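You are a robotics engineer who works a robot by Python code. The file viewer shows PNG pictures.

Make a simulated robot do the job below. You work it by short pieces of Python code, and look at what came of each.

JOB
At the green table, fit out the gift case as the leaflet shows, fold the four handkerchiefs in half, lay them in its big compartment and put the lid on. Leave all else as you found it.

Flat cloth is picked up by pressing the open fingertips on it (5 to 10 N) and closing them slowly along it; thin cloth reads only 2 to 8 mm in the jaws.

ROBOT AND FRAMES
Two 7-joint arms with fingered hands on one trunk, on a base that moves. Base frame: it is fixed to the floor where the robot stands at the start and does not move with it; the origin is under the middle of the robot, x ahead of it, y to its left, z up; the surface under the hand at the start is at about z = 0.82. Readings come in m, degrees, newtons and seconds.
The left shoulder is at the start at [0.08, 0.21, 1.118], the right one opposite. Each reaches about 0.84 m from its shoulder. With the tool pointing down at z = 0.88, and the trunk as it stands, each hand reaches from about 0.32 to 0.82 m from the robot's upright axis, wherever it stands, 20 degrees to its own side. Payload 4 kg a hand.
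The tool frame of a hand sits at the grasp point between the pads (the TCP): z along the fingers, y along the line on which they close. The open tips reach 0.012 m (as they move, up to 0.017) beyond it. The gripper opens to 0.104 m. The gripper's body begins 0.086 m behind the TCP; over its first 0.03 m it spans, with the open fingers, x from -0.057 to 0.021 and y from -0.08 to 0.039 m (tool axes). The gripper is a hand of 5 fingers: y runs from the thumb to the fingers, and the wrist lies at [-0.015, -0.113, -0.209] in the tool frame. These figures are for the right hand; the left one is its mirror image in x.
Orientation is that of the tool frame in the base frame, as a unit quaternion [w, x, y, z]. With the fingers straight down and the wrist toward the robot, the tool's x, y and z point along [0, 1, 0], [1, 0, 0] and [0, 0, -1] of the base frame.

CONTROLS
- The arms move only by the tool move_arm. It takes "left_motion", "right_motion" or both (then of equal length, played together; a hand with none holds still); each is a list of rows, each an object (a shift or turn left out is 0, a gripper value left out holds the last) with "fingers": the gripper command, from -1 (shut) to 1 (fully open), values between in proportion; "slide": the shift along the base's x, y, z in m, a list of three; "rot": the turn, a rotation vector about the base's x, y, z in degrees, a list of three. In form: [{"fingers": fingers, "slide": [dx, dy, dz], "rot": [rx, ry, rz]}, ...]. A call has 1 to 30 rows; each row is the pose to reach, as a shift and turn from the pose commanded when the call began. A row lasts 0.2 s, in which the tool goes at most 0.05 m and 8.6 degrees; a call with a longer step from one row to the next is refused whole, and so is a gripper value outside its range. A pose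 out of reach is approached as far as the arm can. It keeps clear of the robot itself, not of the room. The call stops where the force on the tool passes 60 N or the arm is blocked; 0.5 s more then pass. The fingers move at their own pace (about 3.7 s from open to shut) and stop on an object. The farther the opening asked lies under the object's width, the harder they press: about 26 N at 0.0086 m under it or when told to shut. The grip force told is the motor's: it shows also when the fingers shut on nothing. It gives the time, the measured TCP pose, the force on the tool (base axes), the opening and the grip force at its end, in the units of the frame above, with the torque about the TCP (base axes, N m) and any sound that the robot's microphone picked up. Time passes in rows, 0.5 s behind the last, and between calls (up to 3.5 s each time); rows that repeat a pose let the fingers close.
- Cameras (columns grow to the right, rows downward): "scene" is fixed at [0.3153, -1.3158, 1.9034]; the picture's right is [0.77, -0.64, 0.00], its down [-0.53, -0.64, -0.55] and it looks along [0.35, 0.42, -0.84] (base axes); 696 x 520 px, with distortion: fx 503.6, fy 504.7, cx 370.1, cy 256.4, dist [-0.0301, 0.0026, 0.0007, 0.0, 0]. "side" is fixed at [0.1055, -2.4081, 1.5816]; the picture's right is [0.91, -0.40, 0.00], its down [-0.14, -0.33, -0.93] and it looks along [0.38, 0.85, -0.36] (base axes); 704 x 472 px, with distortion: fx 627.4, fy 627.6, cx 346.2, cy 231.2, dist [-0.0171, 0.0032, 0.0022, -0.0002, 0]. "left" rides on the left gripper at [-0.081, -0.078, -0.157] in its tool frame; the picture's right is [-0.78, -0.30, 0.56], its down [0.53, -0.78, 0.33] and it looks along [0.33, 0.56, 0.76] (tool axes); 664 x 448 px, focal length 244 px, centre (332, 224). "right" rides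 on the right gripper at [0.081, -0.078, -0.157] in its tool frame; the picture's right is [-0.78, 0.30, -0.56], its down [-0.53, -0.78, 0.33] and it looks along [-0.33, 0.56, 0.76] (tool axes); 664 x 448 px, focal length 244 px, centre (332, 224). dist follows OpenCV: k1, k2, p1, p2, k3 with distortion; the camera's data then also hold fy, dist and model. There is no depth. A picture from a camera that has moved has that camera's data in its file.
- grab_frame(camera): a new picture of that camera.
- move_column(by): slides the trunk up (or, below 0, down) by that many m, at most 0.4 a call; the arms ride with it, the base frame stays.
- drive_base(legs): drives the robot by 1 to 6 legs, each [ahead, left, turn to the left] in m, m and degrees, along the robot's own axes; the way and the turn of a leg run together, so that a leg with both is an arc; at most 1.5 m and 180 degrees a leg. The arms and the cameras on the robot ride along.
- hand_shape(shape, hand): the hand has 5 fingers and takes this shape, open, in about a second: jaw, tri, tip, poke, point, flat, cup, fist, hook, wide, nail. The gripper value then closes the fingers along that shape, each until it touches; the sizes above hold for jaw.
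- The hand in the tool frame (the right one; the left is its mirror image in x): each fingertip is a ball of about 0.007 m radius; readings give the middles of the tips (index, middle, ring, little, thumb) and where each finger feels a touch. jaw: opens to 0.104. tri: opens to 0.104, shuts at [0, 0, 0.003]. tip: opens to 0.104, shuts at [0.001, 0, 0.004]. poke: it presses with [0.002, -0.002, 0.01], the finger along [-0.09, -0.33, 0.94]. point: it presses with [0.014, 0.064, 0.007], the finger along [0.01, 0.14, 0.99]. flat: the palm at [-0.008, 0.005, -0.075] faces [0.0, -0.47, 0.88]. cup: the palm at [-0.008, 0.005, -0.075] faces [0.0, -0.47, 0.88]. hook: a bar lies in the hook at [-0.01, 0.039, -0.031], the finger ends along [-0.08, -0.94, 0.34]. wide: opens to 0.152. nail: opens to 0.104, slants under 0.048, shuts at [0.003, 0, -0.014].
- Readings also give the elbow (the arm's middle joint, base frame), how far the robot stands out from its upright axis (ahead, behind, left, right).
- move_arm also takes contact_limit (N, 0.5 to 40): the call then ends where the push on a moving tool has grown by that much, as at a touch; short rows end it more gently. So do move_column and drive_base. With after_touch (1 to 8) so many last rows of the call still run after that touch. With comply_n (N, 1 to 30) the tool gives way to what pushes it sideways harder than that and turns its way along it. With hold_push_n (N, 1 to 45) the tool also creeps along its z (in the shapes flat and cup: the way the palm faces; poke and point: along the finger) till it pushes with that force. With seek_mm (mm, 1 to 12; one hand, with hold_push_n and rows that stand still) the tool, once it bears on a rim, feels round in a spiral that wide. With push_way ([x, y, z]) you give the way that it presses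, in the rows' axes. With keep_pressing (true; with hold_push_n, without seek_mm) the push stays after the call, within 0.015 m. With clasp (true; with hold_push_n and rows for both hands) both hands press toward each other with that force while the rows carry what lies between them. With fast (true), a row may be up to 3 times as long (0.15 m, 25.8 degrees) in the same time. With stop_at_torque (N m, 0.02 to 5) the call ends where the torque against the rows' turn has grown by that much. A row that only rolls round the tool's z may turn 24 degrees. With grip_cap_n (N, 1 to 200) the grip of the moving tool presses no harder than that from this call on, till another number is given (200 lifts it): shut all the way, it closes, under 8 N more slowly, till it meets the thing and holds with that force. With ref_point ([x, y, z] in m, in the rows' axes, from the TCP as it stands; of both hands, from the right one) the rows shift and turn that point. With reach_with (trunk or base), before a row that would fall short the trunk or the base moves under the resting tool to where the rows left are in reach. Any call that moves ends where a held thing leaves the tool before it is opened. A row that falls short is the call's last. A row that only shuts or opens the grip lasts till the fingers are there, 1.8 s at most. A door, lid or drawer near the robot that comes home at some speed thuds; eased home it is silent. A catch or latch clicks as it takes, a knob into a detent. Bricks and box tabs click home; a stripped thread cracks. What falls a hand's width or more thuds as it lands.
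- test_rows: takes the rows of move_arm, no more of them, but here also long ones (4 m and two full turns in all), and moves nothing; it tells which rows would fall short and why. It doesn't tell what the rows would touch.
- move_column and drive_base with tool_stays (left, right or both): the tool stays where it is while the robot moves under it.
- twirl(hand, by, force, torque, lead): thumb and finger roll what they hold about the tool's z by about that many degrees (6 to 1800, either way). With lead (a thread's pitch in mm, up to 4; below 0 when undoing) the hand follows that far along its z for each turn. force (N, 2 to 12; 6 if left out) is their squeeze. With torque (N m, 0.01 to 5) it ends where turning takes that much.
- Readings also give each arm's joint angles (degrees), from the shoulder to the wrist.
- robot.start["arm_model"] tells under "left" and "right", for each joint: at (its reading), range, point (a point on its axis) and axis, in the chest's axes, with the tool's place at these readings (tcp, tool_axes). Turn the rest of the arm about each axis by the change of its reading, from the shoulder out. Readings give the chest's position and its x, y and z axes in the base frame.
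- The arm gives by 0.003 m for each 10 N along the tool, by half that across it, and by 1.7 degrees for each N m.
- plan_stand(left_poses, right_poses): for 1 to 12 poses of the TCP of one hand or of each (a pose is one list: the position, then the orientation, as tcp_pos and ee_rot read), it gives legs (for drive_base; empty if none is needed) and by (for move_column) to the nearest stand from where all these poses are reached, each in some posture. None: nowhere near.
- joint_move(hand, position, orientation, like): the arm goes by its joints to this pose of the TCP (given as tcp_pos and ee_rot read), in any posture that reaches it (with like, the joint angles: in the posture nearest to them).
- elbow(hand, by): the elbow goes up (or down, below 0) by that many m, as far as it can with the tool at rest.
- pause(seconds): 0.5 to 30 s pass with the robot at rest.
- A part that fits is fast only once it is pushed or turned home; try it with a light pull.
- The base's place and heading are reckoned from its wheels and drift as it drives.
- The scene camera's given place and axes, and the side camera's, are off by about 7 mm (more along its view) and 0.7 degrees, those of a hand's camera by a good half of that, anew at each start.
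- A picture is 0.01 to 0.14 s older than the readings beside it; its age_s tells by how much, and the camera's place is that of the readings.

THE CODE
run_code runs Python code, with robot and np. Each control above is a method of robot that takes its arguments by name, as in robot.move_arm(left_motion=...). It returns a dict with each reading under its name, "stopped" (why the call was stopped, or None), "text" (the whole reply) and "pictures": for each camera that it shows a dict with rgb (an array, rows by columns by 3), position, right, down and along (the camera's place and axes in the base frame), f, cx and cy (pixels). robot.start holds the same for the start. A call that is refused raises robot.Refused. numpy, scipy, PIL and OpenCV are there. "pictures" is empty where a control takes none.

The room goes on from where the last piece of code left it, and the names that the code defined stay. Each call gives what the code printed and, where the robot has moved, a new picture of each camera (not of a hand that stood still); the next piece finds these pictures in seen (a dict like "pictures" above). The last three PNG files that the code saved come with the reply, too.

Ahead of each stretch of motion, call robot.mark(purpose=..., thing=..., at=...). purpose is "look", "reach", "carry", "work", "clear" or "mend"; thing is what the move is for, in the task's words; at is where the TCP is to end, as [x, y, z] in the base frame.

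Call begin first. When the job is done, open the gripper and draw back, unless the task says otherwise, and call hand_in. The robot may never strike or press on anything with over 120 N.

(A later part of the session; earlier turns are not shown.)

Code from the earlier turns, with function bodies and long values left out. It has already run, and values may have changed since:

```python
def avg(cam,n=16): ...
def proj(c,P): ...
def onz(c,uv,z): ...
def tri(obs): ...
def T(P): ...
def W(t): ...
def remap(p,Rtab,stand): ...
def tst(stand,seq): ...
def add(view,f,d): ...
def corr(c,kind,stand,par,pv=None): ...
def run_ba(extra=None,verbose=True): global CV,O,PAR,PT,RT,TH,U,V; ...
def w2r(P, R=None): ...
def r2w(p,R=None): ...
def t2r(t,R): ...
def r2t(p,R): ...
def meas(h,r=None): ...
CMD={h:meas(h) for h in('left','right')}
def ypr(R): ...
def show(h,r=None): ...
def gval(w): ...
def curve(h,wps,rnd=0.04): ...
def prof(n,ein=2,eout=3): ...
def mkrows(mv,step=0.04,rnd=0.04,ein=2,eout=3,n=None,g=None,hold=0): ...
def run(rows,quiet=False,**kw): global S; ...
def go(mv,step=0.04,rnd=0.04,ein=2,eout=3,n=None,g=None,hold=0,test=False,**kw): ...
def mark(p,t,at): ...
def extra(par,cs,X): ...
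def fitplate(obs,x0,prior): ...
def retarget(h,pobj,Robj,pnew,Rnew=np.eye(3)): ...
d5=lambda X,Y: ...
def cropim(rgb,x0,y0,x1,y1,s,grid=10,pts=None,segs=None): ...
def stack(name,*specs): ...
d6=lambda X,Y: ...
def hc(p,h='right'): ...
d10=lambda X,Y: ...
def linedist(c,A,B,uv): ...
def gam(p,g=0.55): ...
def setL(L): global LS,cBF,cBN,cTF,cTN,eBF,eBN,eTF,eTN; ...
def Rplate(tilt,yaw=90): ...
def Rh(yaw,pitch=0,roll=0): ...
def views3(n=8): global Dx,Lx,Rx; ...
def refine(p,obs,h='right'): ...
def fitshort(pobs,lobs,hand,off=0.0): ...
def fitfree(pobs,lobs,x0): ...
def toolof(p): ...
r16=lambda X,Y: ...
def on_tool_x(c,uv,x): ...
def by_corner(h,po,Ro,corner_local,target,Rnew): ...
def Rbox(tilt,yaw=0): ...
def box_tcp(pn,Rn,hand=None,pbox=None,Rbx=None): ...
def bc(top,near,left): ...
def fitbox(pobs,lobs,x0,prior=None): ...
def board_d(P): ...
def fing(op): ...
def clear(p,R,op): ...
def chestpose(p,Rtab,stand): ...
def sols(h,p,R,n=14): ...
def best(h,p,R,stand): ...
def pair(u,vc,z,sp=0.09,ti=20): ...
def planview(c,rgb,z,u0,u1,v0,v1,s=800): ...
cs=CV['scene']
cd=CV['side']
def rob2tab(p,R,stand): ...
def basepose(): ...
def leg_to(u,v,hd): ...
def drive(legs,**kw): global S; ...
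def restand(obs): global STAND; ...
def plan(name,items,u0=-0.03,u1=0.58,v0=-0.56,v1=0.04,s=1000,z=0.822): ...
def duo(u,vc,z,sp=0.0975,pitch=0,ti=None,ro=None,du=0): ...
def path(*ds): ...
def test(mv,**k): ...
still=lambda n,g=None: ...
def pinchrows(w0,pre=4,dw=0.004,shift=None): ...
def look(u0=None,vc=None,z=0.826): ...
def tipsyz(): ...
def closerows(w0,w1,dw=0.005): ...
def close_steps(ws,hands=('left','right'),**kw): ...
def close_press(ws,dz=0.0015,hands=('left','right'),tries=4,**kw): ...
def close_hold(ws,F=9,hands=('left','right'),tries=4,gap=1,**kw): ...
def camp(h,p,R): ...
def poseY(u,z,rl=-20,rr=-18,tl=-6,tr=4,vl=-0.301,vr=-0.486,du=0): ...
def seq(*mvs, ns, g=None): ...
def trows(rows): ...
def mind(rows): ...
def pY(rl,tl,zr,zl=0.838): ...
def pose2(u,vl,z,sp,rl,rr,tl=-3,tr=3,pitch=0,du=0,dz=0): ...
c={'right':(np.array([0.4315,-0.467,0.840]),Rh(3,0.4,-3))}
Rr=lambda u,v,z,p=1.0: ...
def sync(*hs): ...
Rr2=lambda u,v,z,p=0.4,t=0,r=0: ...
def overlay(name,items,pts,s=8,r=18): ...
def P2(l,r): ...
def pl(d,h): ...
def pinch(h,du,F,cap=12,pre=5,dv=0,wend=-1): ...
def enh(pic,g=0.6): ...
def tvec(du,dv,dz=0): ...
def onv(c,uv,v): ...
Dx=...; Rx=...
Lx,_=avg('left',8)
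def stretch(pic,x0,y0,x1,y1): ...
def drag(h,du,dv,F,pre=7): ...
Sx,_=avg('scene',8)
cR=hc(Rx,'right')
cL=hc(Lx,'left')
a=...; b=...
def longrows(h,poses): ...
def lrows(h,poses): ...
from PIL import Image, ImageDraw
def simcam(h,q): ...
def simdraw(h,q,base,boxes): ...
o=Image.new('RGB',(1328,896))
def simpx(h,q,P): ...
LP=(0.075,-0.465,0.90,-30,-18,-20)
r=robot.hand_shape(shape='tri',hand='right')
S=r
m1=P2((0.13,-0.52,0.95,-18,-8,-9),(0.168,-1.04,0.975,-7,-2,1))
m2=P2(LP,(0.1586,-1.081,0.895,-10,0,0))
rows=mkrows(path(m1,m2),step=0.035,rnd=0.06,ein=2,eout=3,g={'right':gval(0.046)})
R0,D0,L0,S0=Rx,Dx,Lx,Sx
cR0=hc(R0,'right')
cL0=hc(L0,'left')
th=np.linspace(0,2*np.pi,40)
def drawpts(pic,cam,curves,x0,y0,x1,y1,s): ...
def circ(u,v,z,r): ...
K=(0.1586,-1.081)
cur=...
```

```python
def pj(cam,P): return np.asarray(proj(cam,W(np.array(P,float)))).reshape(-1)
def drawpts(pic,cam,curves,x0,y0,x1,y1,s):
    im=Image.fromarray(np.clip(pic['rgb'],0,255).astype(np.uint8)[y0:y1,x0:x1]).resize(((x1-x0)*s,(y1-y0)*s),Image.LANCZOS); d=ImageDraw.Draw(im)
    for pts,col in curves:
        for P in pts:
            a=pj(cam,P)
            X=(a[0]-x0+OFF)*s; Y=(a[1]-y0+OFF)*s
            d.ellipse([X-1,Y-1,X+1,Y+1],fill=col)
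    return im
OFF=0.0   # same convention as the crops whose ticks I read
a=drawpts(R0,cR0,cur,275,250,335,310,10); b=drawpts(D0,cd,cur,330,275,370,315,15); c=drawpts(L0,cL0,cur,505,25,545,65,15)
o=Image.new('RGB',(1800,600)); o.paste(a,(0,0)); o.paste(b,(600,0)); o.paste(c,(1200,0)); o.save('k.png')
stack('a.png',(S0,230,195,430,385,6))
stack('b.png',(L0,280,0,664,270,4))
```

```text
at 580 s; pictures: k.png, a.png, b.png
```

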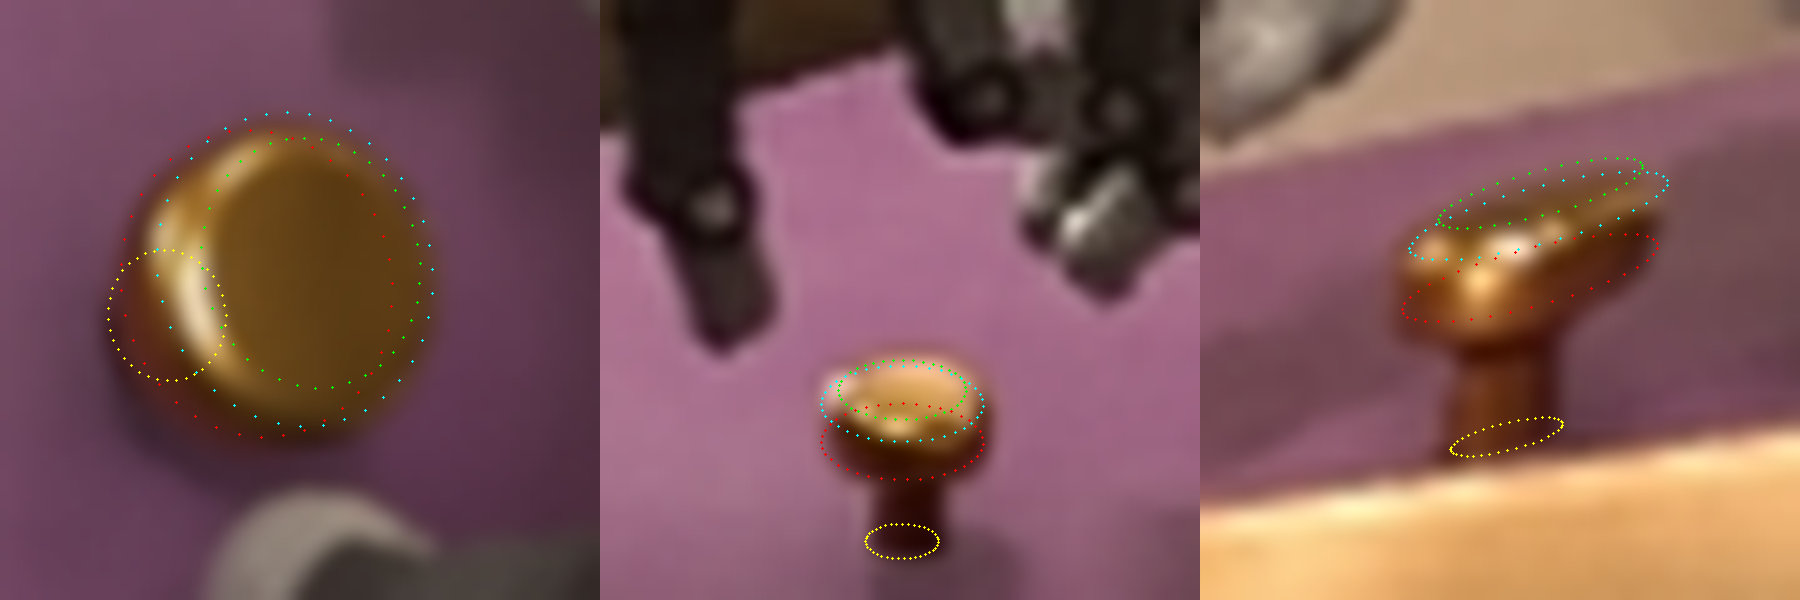

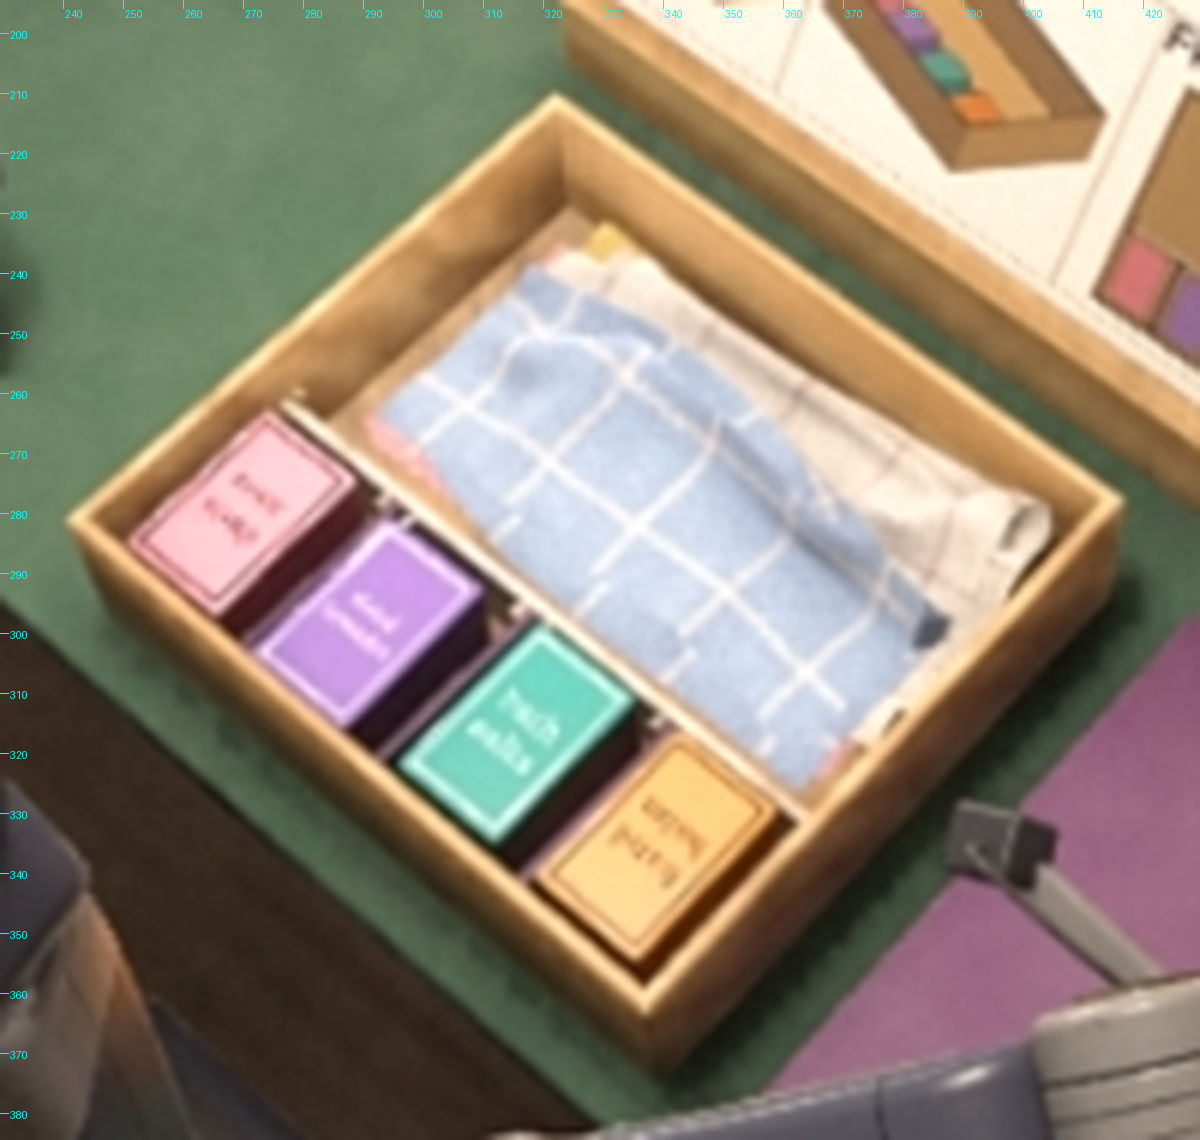

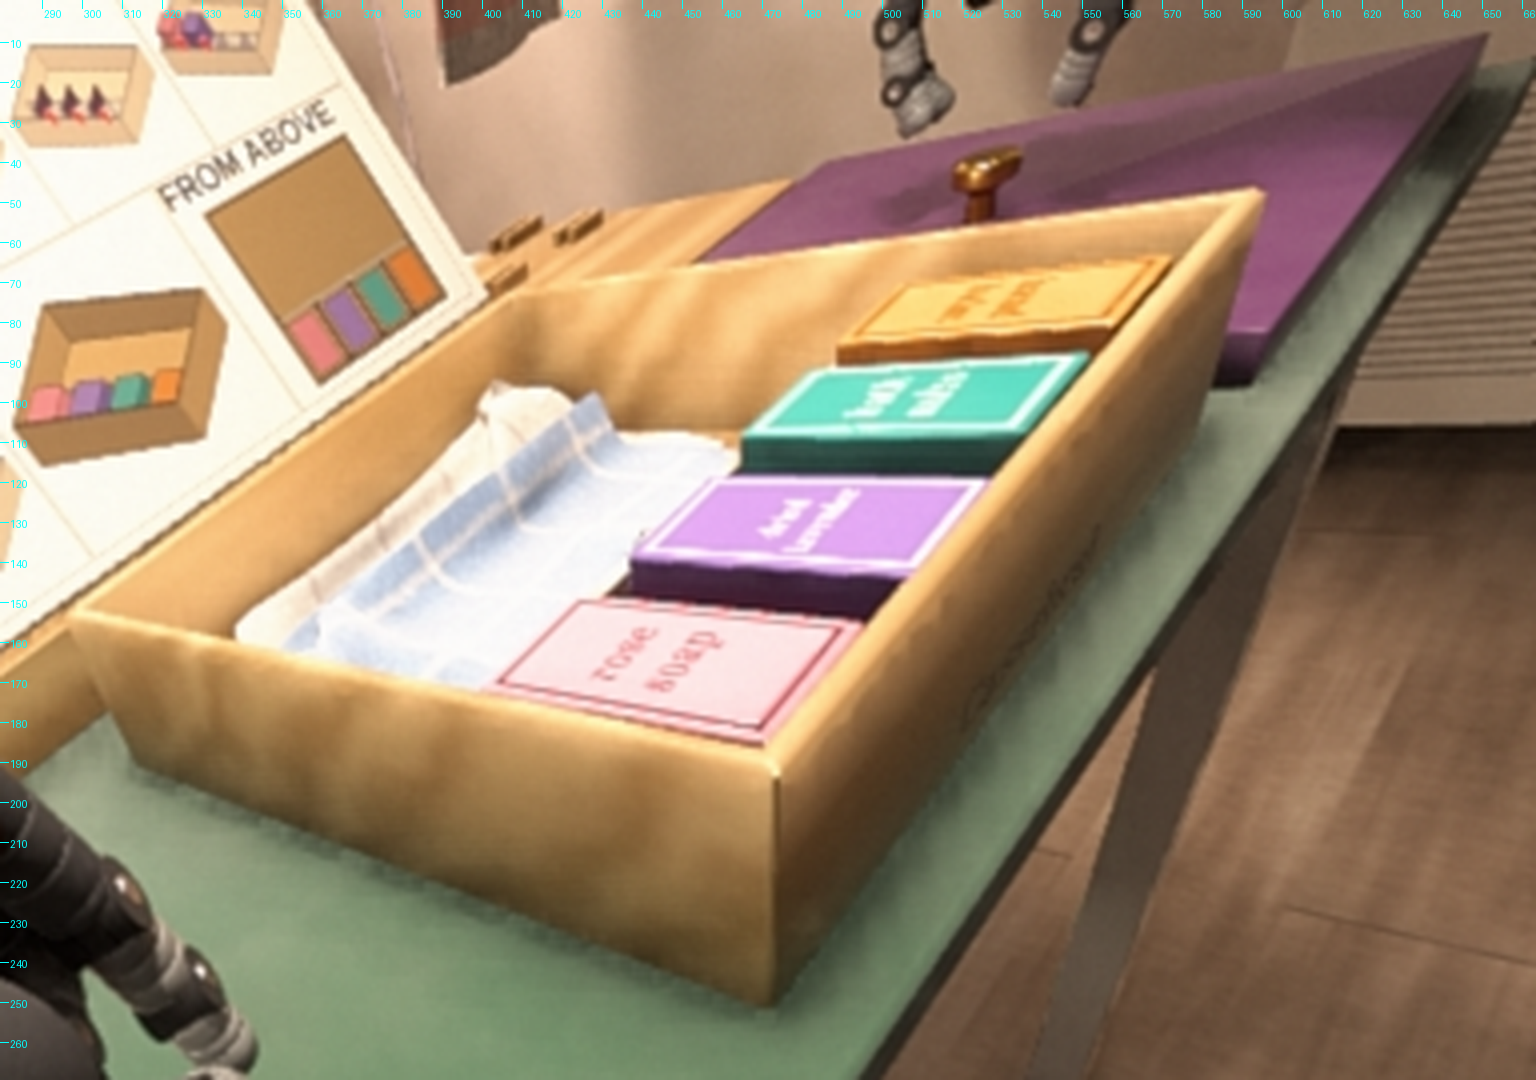

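```python
for nm,a,b in (('white c1',(255,307),(610,120.5)),('white c2',(234,320),(607,145.5)),('blue bottom r',(211.5,344),(646.5,177)),('pink r',(226,321),(639,168))):
    P,e=tri([(cR,a),(cL,b)]); print(nm,T(P),e)
im=cR['rgb'] if 'rgb' in cR else None
stack('a.png',(cR,170,215,310,355,7),(cL,480,50,664,200,6))
```

```text
white c1 [ 0.2007 -0.8798  0.8227] [array([-0.3,  0.5]), array([-0.6, -0.4])]
white c2 [ 0.1814 -0.8651  0.816 ] [array([ 1.2, -2.5]), array([3.4, 2.2])]
blue bottom r [ 0.1443 -0.8553  0.8253] [array([ 0. , -0.1]), array([0.1, 0.1])]
pink r [ 0.1594 -0.8536  0.8383] [array([-5.6,  7.1]), array([-8.4, -8.6])]
at 580 s; pictures: a.png
```

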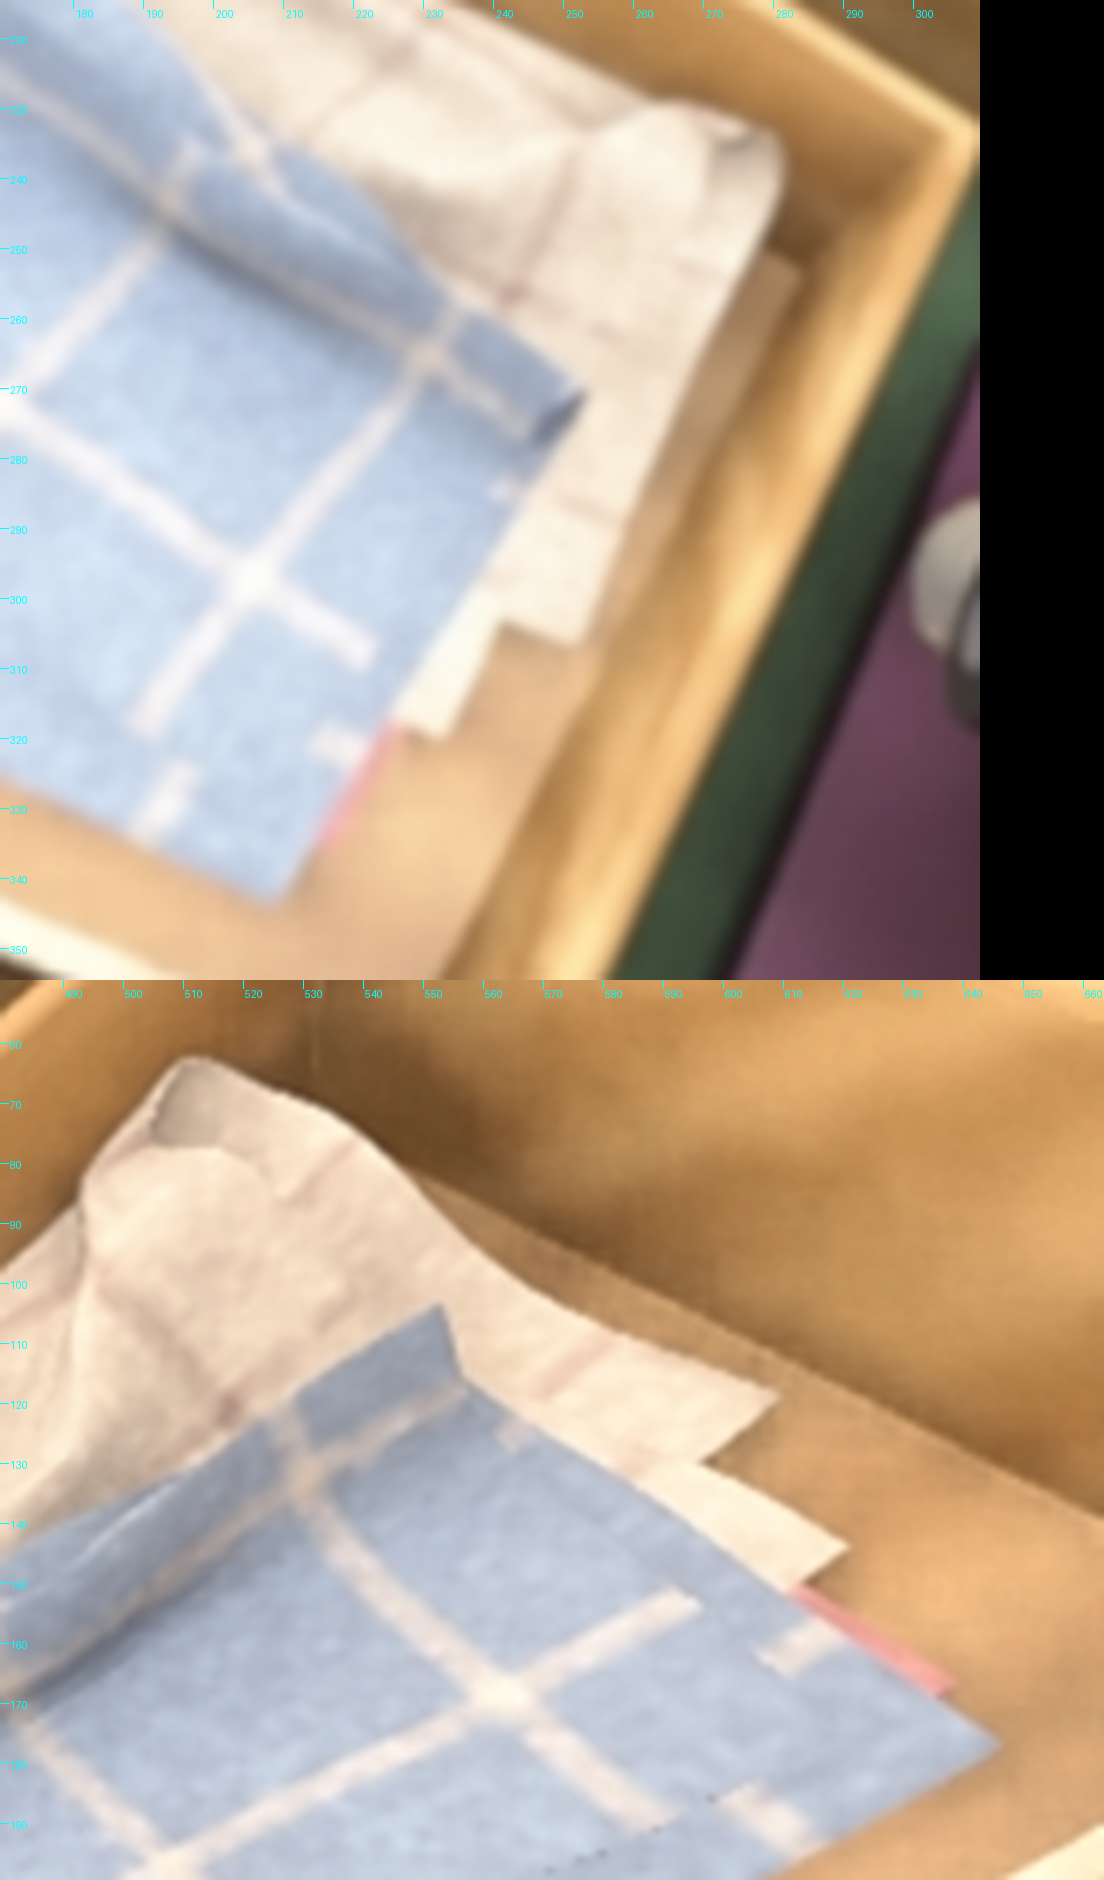

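```python
for nm,a,b in (('white bottom',(252.5,307),(609.5,118.5)),('white top',(233,320.3),(621,143.5)),('notch',(241.3,303.3),(596,129.7)),('blue top',(213,324),(610,178))):
    P,e=tri([(cR,a),(cL,b)]); print(nm,T(P),e)
for nm,c,pts in (('bottom edge R',cR,[(252.5,307),(259,289),(266,271),(272,260)]),('bottom edge L',cL,[(609.5,118.5),(583,109),(565,99),(553,87)]),('top edge R',cR,[(233,320.3),(241,303),(246,292),(256,271)]),('top edge L',cL,[(621,143.5),(596,129.7),(570,118),(548,100)]),('floor edge R',cR,[(283.5,253),(258,305),(235,350)]),('floor edge L',cL,[(560,88),(620,118),(660,138)])):
    print(nm,[np.round(T(onz(c,p,0.829)),4)[:2] for p in pts])
TG=(0.222,-0.866,0.833,-6,-8,-15)
print(robot.test_rows(left_motion=lrows('left',[(0.12,-0.55,0.96,-20,-14,-18),(0.2,-0.80,0.96,-8,-8,-15),(0.222,-0.85,0.90,-6,-8,-15),TG,(0.19,-0.866,0.833,-6,-8,-15)]))['text'])
print(simcam('left',TG)[0],simcam('right',(0.1586,-1.081,0.895,-10,0,0))[0])
print(S['left_fingertips'])
```

```text
white bottom [ 0.1978 -0.8754  0.832 ] [array([ 0.3, -0.6]), array([0.8, 0.6])]
white top [ 0.174  -0.8621  0.8341] [array([ 0.4, -0.7]), array([1. , 0.7])]
notch [ 0.1943 -0.8603  0.837 ] [array([ 0.4, -0.8]), array([1.1, 0.8])]
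blue top [ 0.1622 -0.846   0.8147] [array([-1.3,  1.9]), array([-2.3, -1.9])]
bottom edge R [array([ 0.198 , -0.8759]), array([ 0.222 , -0.8724]), array([ 0.2488, -0.8691]), array([ 0.268 , -0.8691])]
bottom edge L [array([ 0.1996, -0.8772]), array([ 0.2213, -0.8742]), array([ 0.2406, -0.8746]), array([ 0.2593, -0.8789])]
top edge R [array([ 0.1743, -0.8627]), array([ 0.1958, -0.8608]), array([ 0.2106, -0.8595]), array([ 0.2416, -0.8571])]
top edge L [array([ 0.1762, -0.8649]), array([ 0.198 , -0.8648]), array([ 0.2215, -0.8627]), array([ 0.2509, -0.8669])]
floor edge R [array([ 0.2877, -0.8793]), array([ 0.2033, -0.881 ]), array([ 0.1478, -0.8811])]
floor edge L [array([ 0.2536, -0.8809]), array([ 0.1948, -0.8812]), array([ 0.1635, -0.8813])]
every row is in reach
left fingertips at the last pose, as now bent (base frame): [[0.662, -0.941, 0.829], [0.647, -0.916, 0.88], [0.643, -0.899, 0.883], [0.641, -0.886, 0.885], [0.651, -0.937, 0.829]]
[ 0.1174 -0.8928  0.9931] [ 0.0959 -0.9877  1.052 ]
[[-0.0032, 0.0043, 0.0036], [0.0095, -0.0029, -0.0523], [0.025, -0.0066, -0.0609], [0.0367, -0.007, -0.0657], [0.0015, -0.0075, 0.0019]]
at 580 s; pictures: scene, side
```

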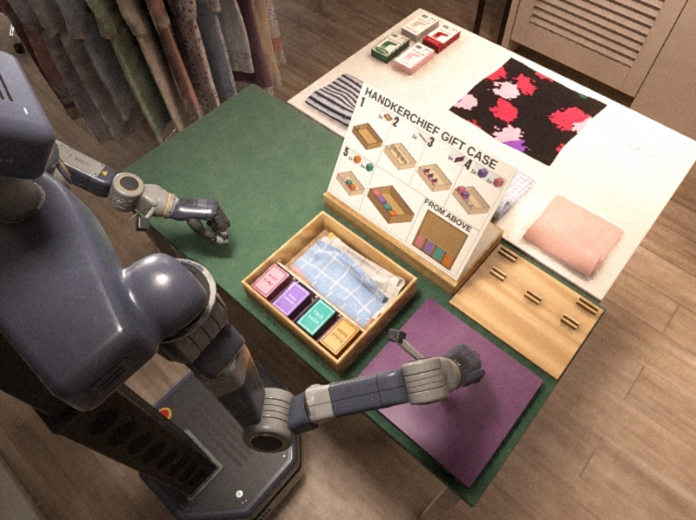

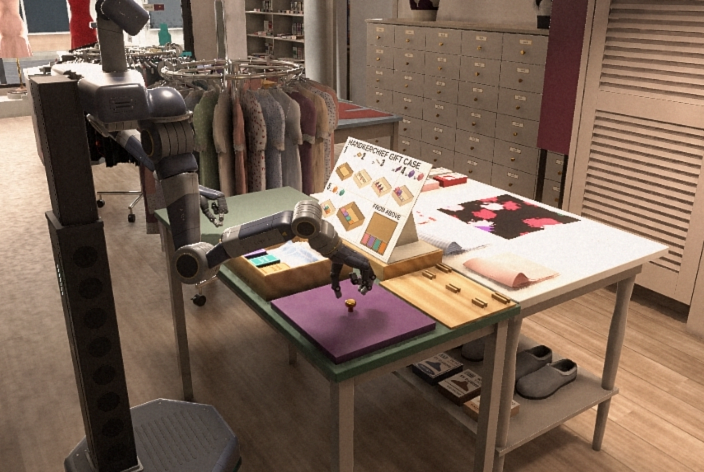

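```python
sync('left','right') if False else None
L=lambda q:P2(q,None)['left']
mv={'left':[L((0.115,-0.53,0.965,-22,-14,-18)),L((0.21,-0.84,0.965,-7,-8,-15)),L((0.217,-0.8615,0.89,-6,-7,-15)),L((0.217,-0.8625,0.858,-6,-7,-15))]}
rows=mkrows(mv,step=0.04,rnd=0.05,ein=2,eout=4)
print(len(rows['left_motion']))
p0,R0_=CMD['left']
for r_ in rows['left_motion']: print(np.round(r2t(p0+np.array(r_['slide']),R0_)[0],3),end=' ')
if trows(rows):
    mark('reach','white handkerchief',(0.217,-0.8625,0.858))
    run(rows)
    Lx,_=avg('left',4)
    cL1=hc(Lx,'left')
    stack('a.png',(Lx,200,120,500,420,4))
    plan('c.png',[(cL1,Lx)],0.14,0.31,-0.92,-0.76,5000,0.831)
```

```text
16
[ 0.08  -0.474  0.909] [ 0.091 -0.491  0.926] [ 0.107 -0.519  0.949] [ 0.121 -0.553  0.963] [ 0.134 -0.591  0.965] [ 0.145 -0.629  0.965] [ 0.157 -0.667  0.965] [ 0.169 -0.705  0.965] [ 0.18  -0.744  0.965] [ 0.192 -0.782  0.965] [ 0.204 -0.82   0.961] [ 0.213 -0.848  0.936] [ 0.215 -0.857  0.905] [ 0.217 -0.861  0.882] [ 0.217 -0.862  0.866] [ 0.217 -0.863  0.858] ['every row is in reach']
left tcp [ 0.2155 -0.8622  0.8567] yaw,aboutV,aboutU [ -5.96  -7.07 -14.59] cmd [ 0.217  -0.8625  0.858 ] [ -6.  -7. -15.] F [ 1.6 -0.8  1.2] M [0.26 0.16 0.05] w 0.0001 grip 2.5
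t 584.1 rows 16 stopped: None ["left joints allow a turn about the tool's z of: [110.0, -40.0]"]
at 584 s; pictures: scene, left, side, a.png, c.png
```

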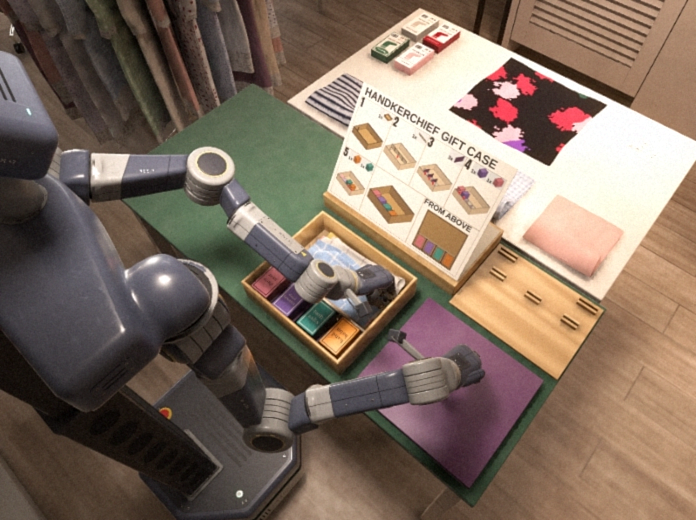

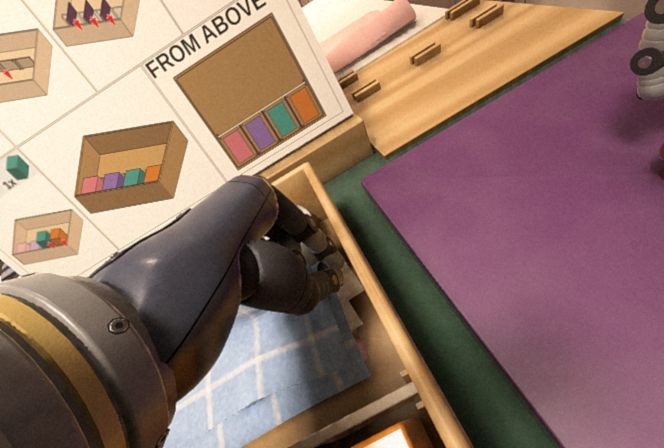

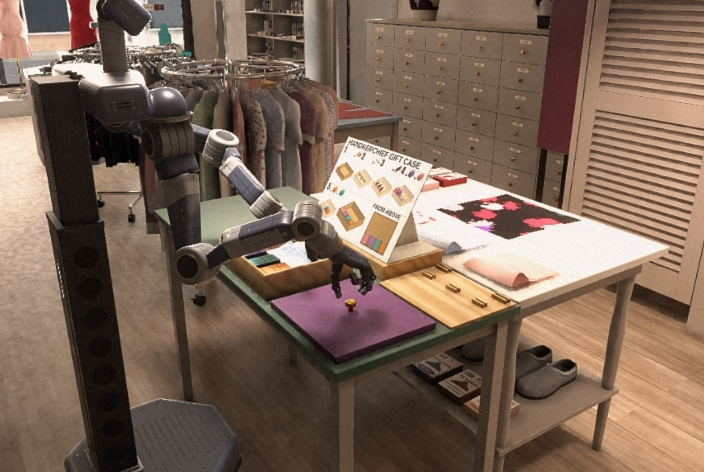

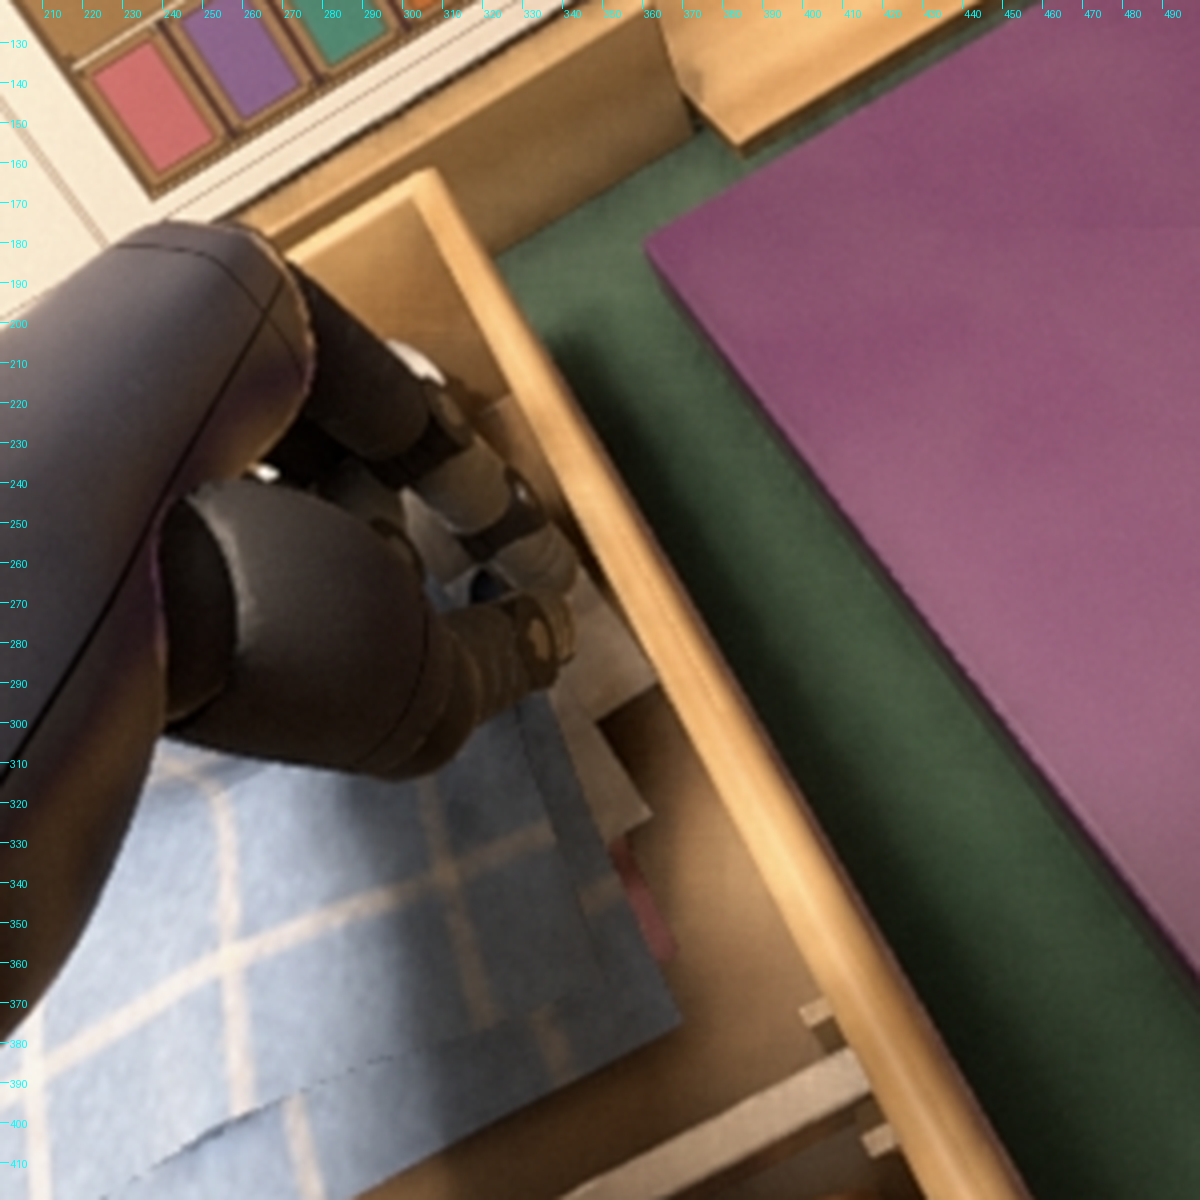

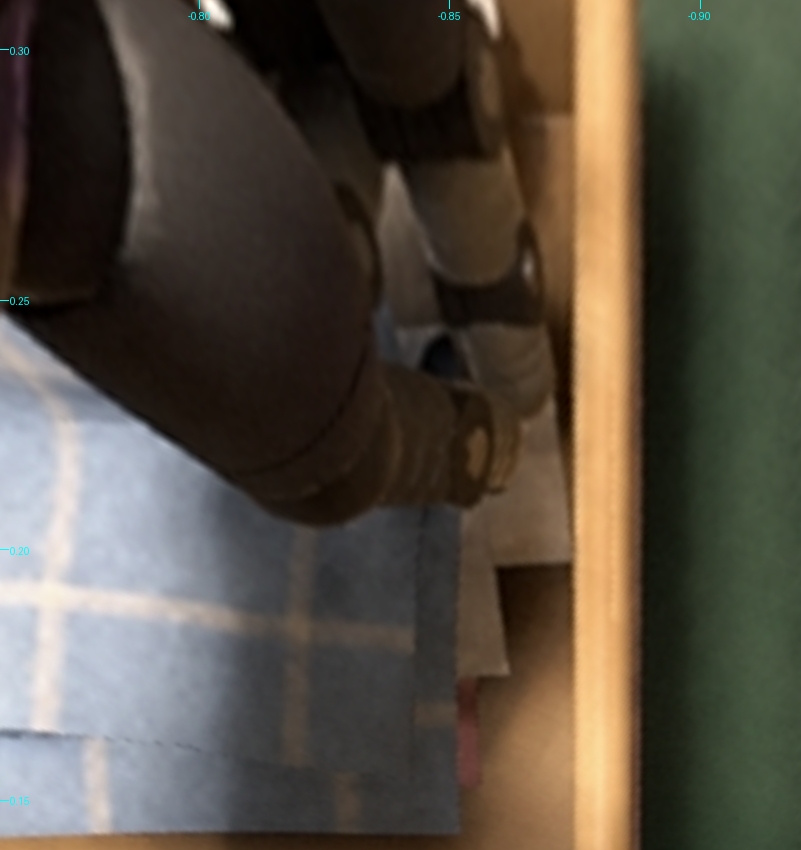

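```python
mark('work','white handkerchief',(0.186,-0.865,0.839))
rows=mkrows({'left':[L((0.217,-0.8655,0.8425,-6,-6,-15))]},step=0.008,ein=1,eout=1)
run(rows,contact_limit=10)
drag('left',-0.03,0,4.5,pre=6)
Lx,_=avg('left',4); Sx,_=avg('scene',4); Dx,_=avg('side',4)
cL1=hc(Lx,'left')
stack('a.png',(Lx,200,120,500,420,4))
plan('c.png',[(cL1,Lx)],0.12,0.31,-0.92,-0.74,4000,0.831)
stack('b.png',(Sx,330,250,430,340,8))
```

```text
left tcp [ 0.2155 -0.8651  0.8408] yaw,aboutV,aboutU [ -5.93  -5.92 -14.88] cmd [ 0.217  -0.8655  0.8425] [ -6.  -6. -15.] F [-2.8 -1.1  0.8] M [ 0.11 -0.29  0.28] w 0.0 grip 12.2
t 585.2 rows 2 stopped: None ["left joints allow a turn about the tool's z of: [100.0, -40.0]"]
left tcp [ 0.215  -0.8664  0.8405] yaw,aboutV,aboutU [ -6.07  -6.02 -14.96] cmd [ 0.215  -0.8664  0.8405] [ -6.07  -6.02 -14.96] F [-2.2 -3.1  4.3] M [ 0.02 -0.23  0.19] w 0.0 grip 12.0
t 587.2 rows 6 stopped: None ["left joints allow a turn about the tool's z of: [100.0, -30.0]"]
left tcp [ 0.1876 -0.865   0.8398] yaw,aboutV,aboutU [ -5.9   -6.16 -14.81] cmd [ 0.1876 -0.865   0.8398] [ -5.9   -6.16 -14.81] F [1.8 0.5 4.5] M [ 0.03  0.   -0.11] w 0.0 grip 12.2
t 589.2 rows 7 stopped: None ["left joints allow a turn about the tool's z of: [110.0, -40.0]"]
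at 595 s; pictures: scene, left, side, a.png, c.png, b.png
```

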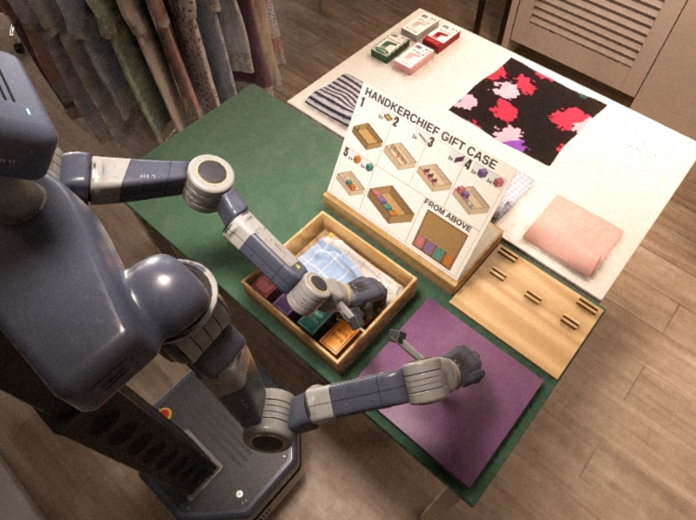

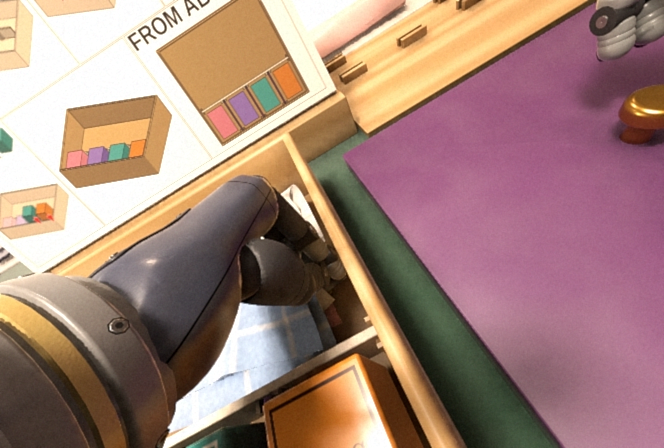

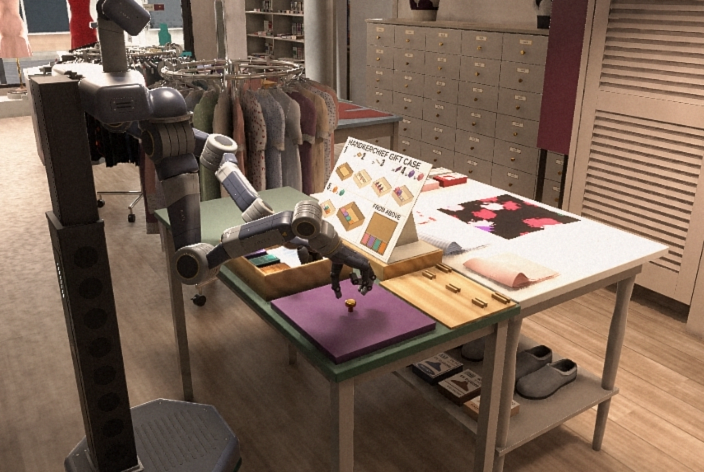

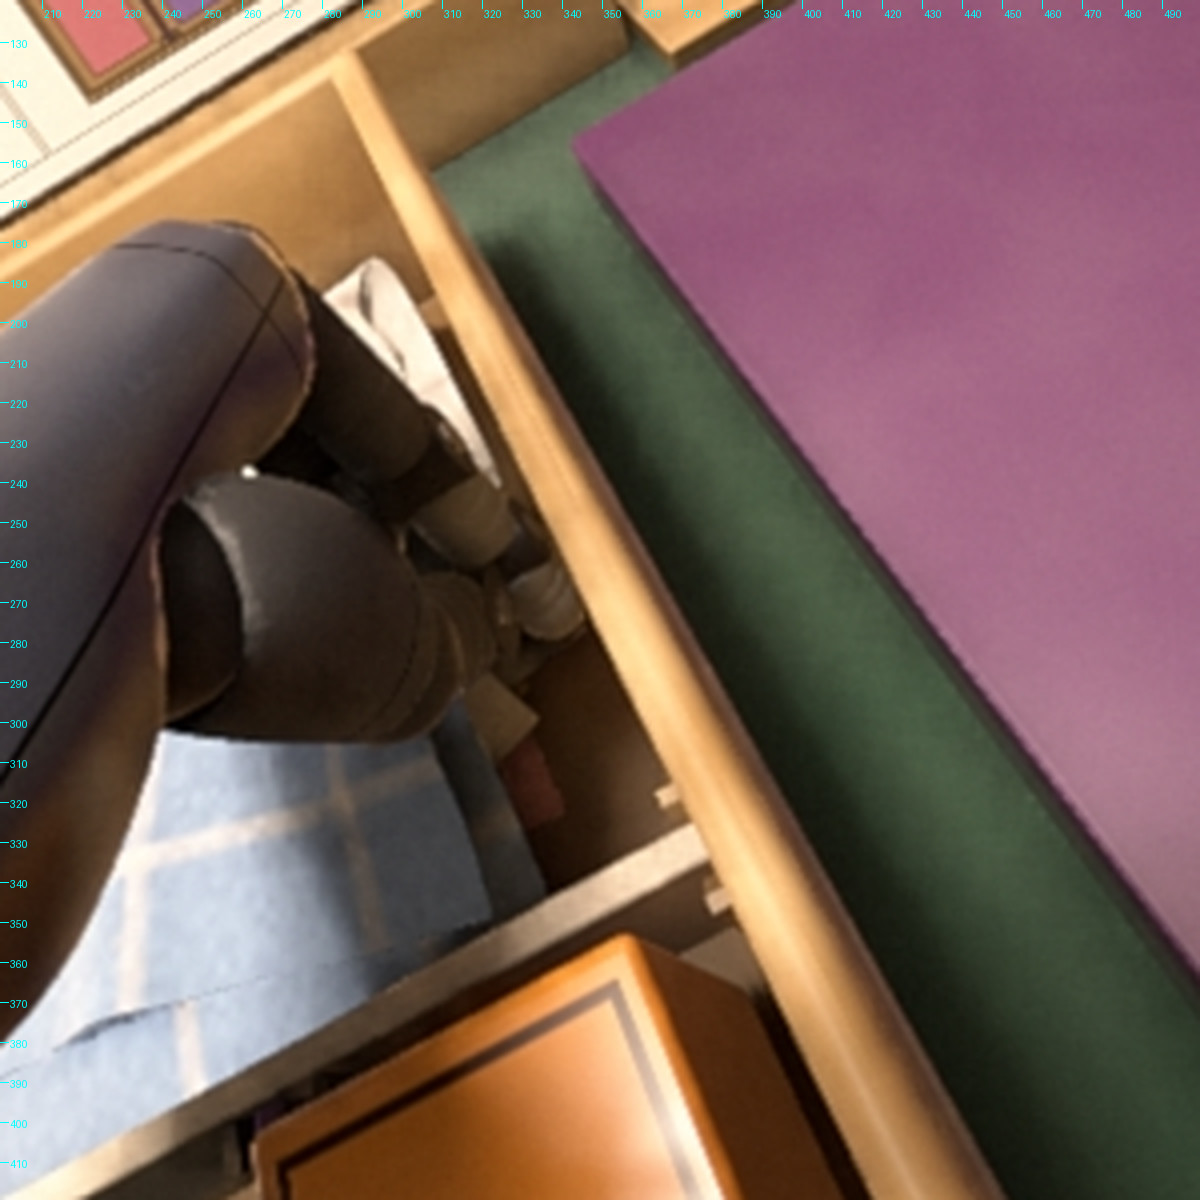

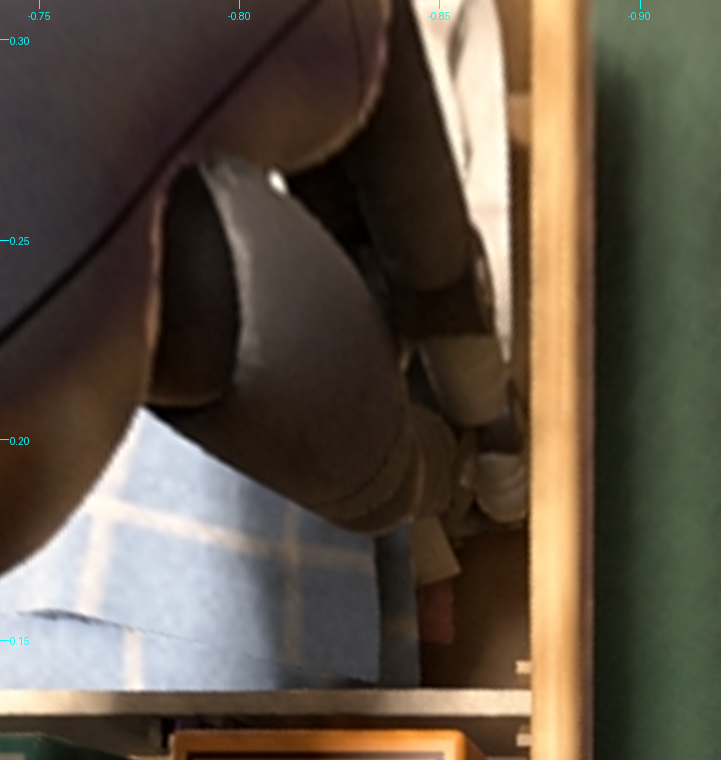

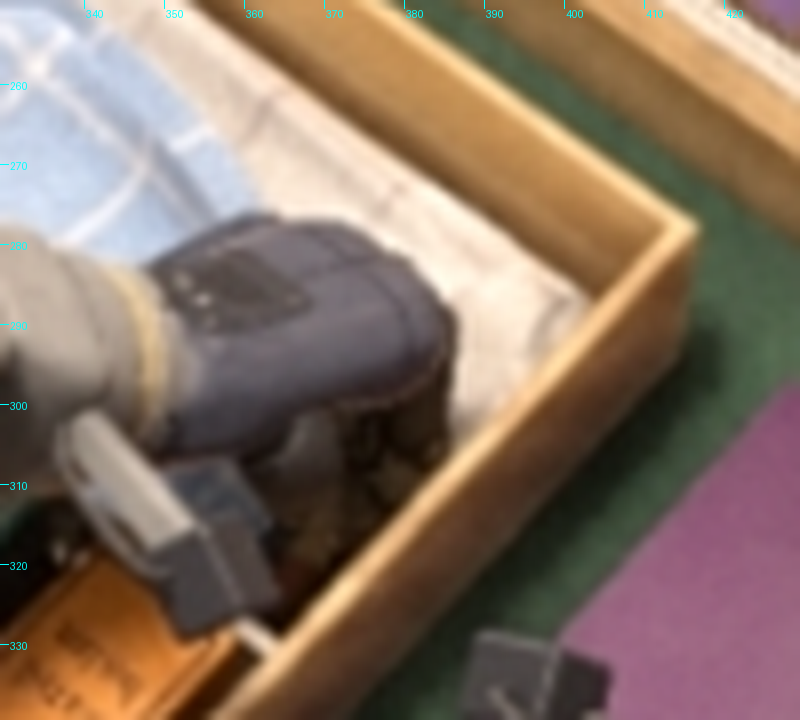

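```python
sync('left')
rows=mkrows({'left':[L((0.189,-0.864,0.875,-6,-6,-15)),L((0.19,-0.845,0.93,-6,-6,-14)),L((0.17,-0.70,0.965,-10,-7,-10))]},step=0.033,rnd=0.04,ein=2,eout=2)
if trows(rows):
    mark('clear','white handkerchief',(0.17,-0.70,0.965))
    run(rows)
    Lx,_=avg('left',4); Sx,_=avg('scene',8)
    cL1=hc(Lx,'left')
    stack('a.png',(Lx,300,40,664,360,3))
    plan('c.png',[(cL1,Lx),(cs,Sx)],0.10,0.32,-0.90,-0.58,2400,0.835)
    stack('b.png',(Sx,270,205,425,345,7))
```

```text
['every row is in reach']
left tcp [ 0.1677 -0.7004  0.9629] yaw,aboutV,aboutU [-10.19  -6.71 -10.08] cmd [ 0.17  -0.7    0.965] [-10.  -7. -10.] F [ 0.1 -0.5 -1.1] M [-0.09 -0.12 -0.04] w 0.0 grip 3.0
t 599.6 rows 10 stopped: None ["left joints allow a turn about the tool's z of: [240.0, -100.0]"]
at 600 s; pictures: scene, left, side, a.png, c.png, b.png
```

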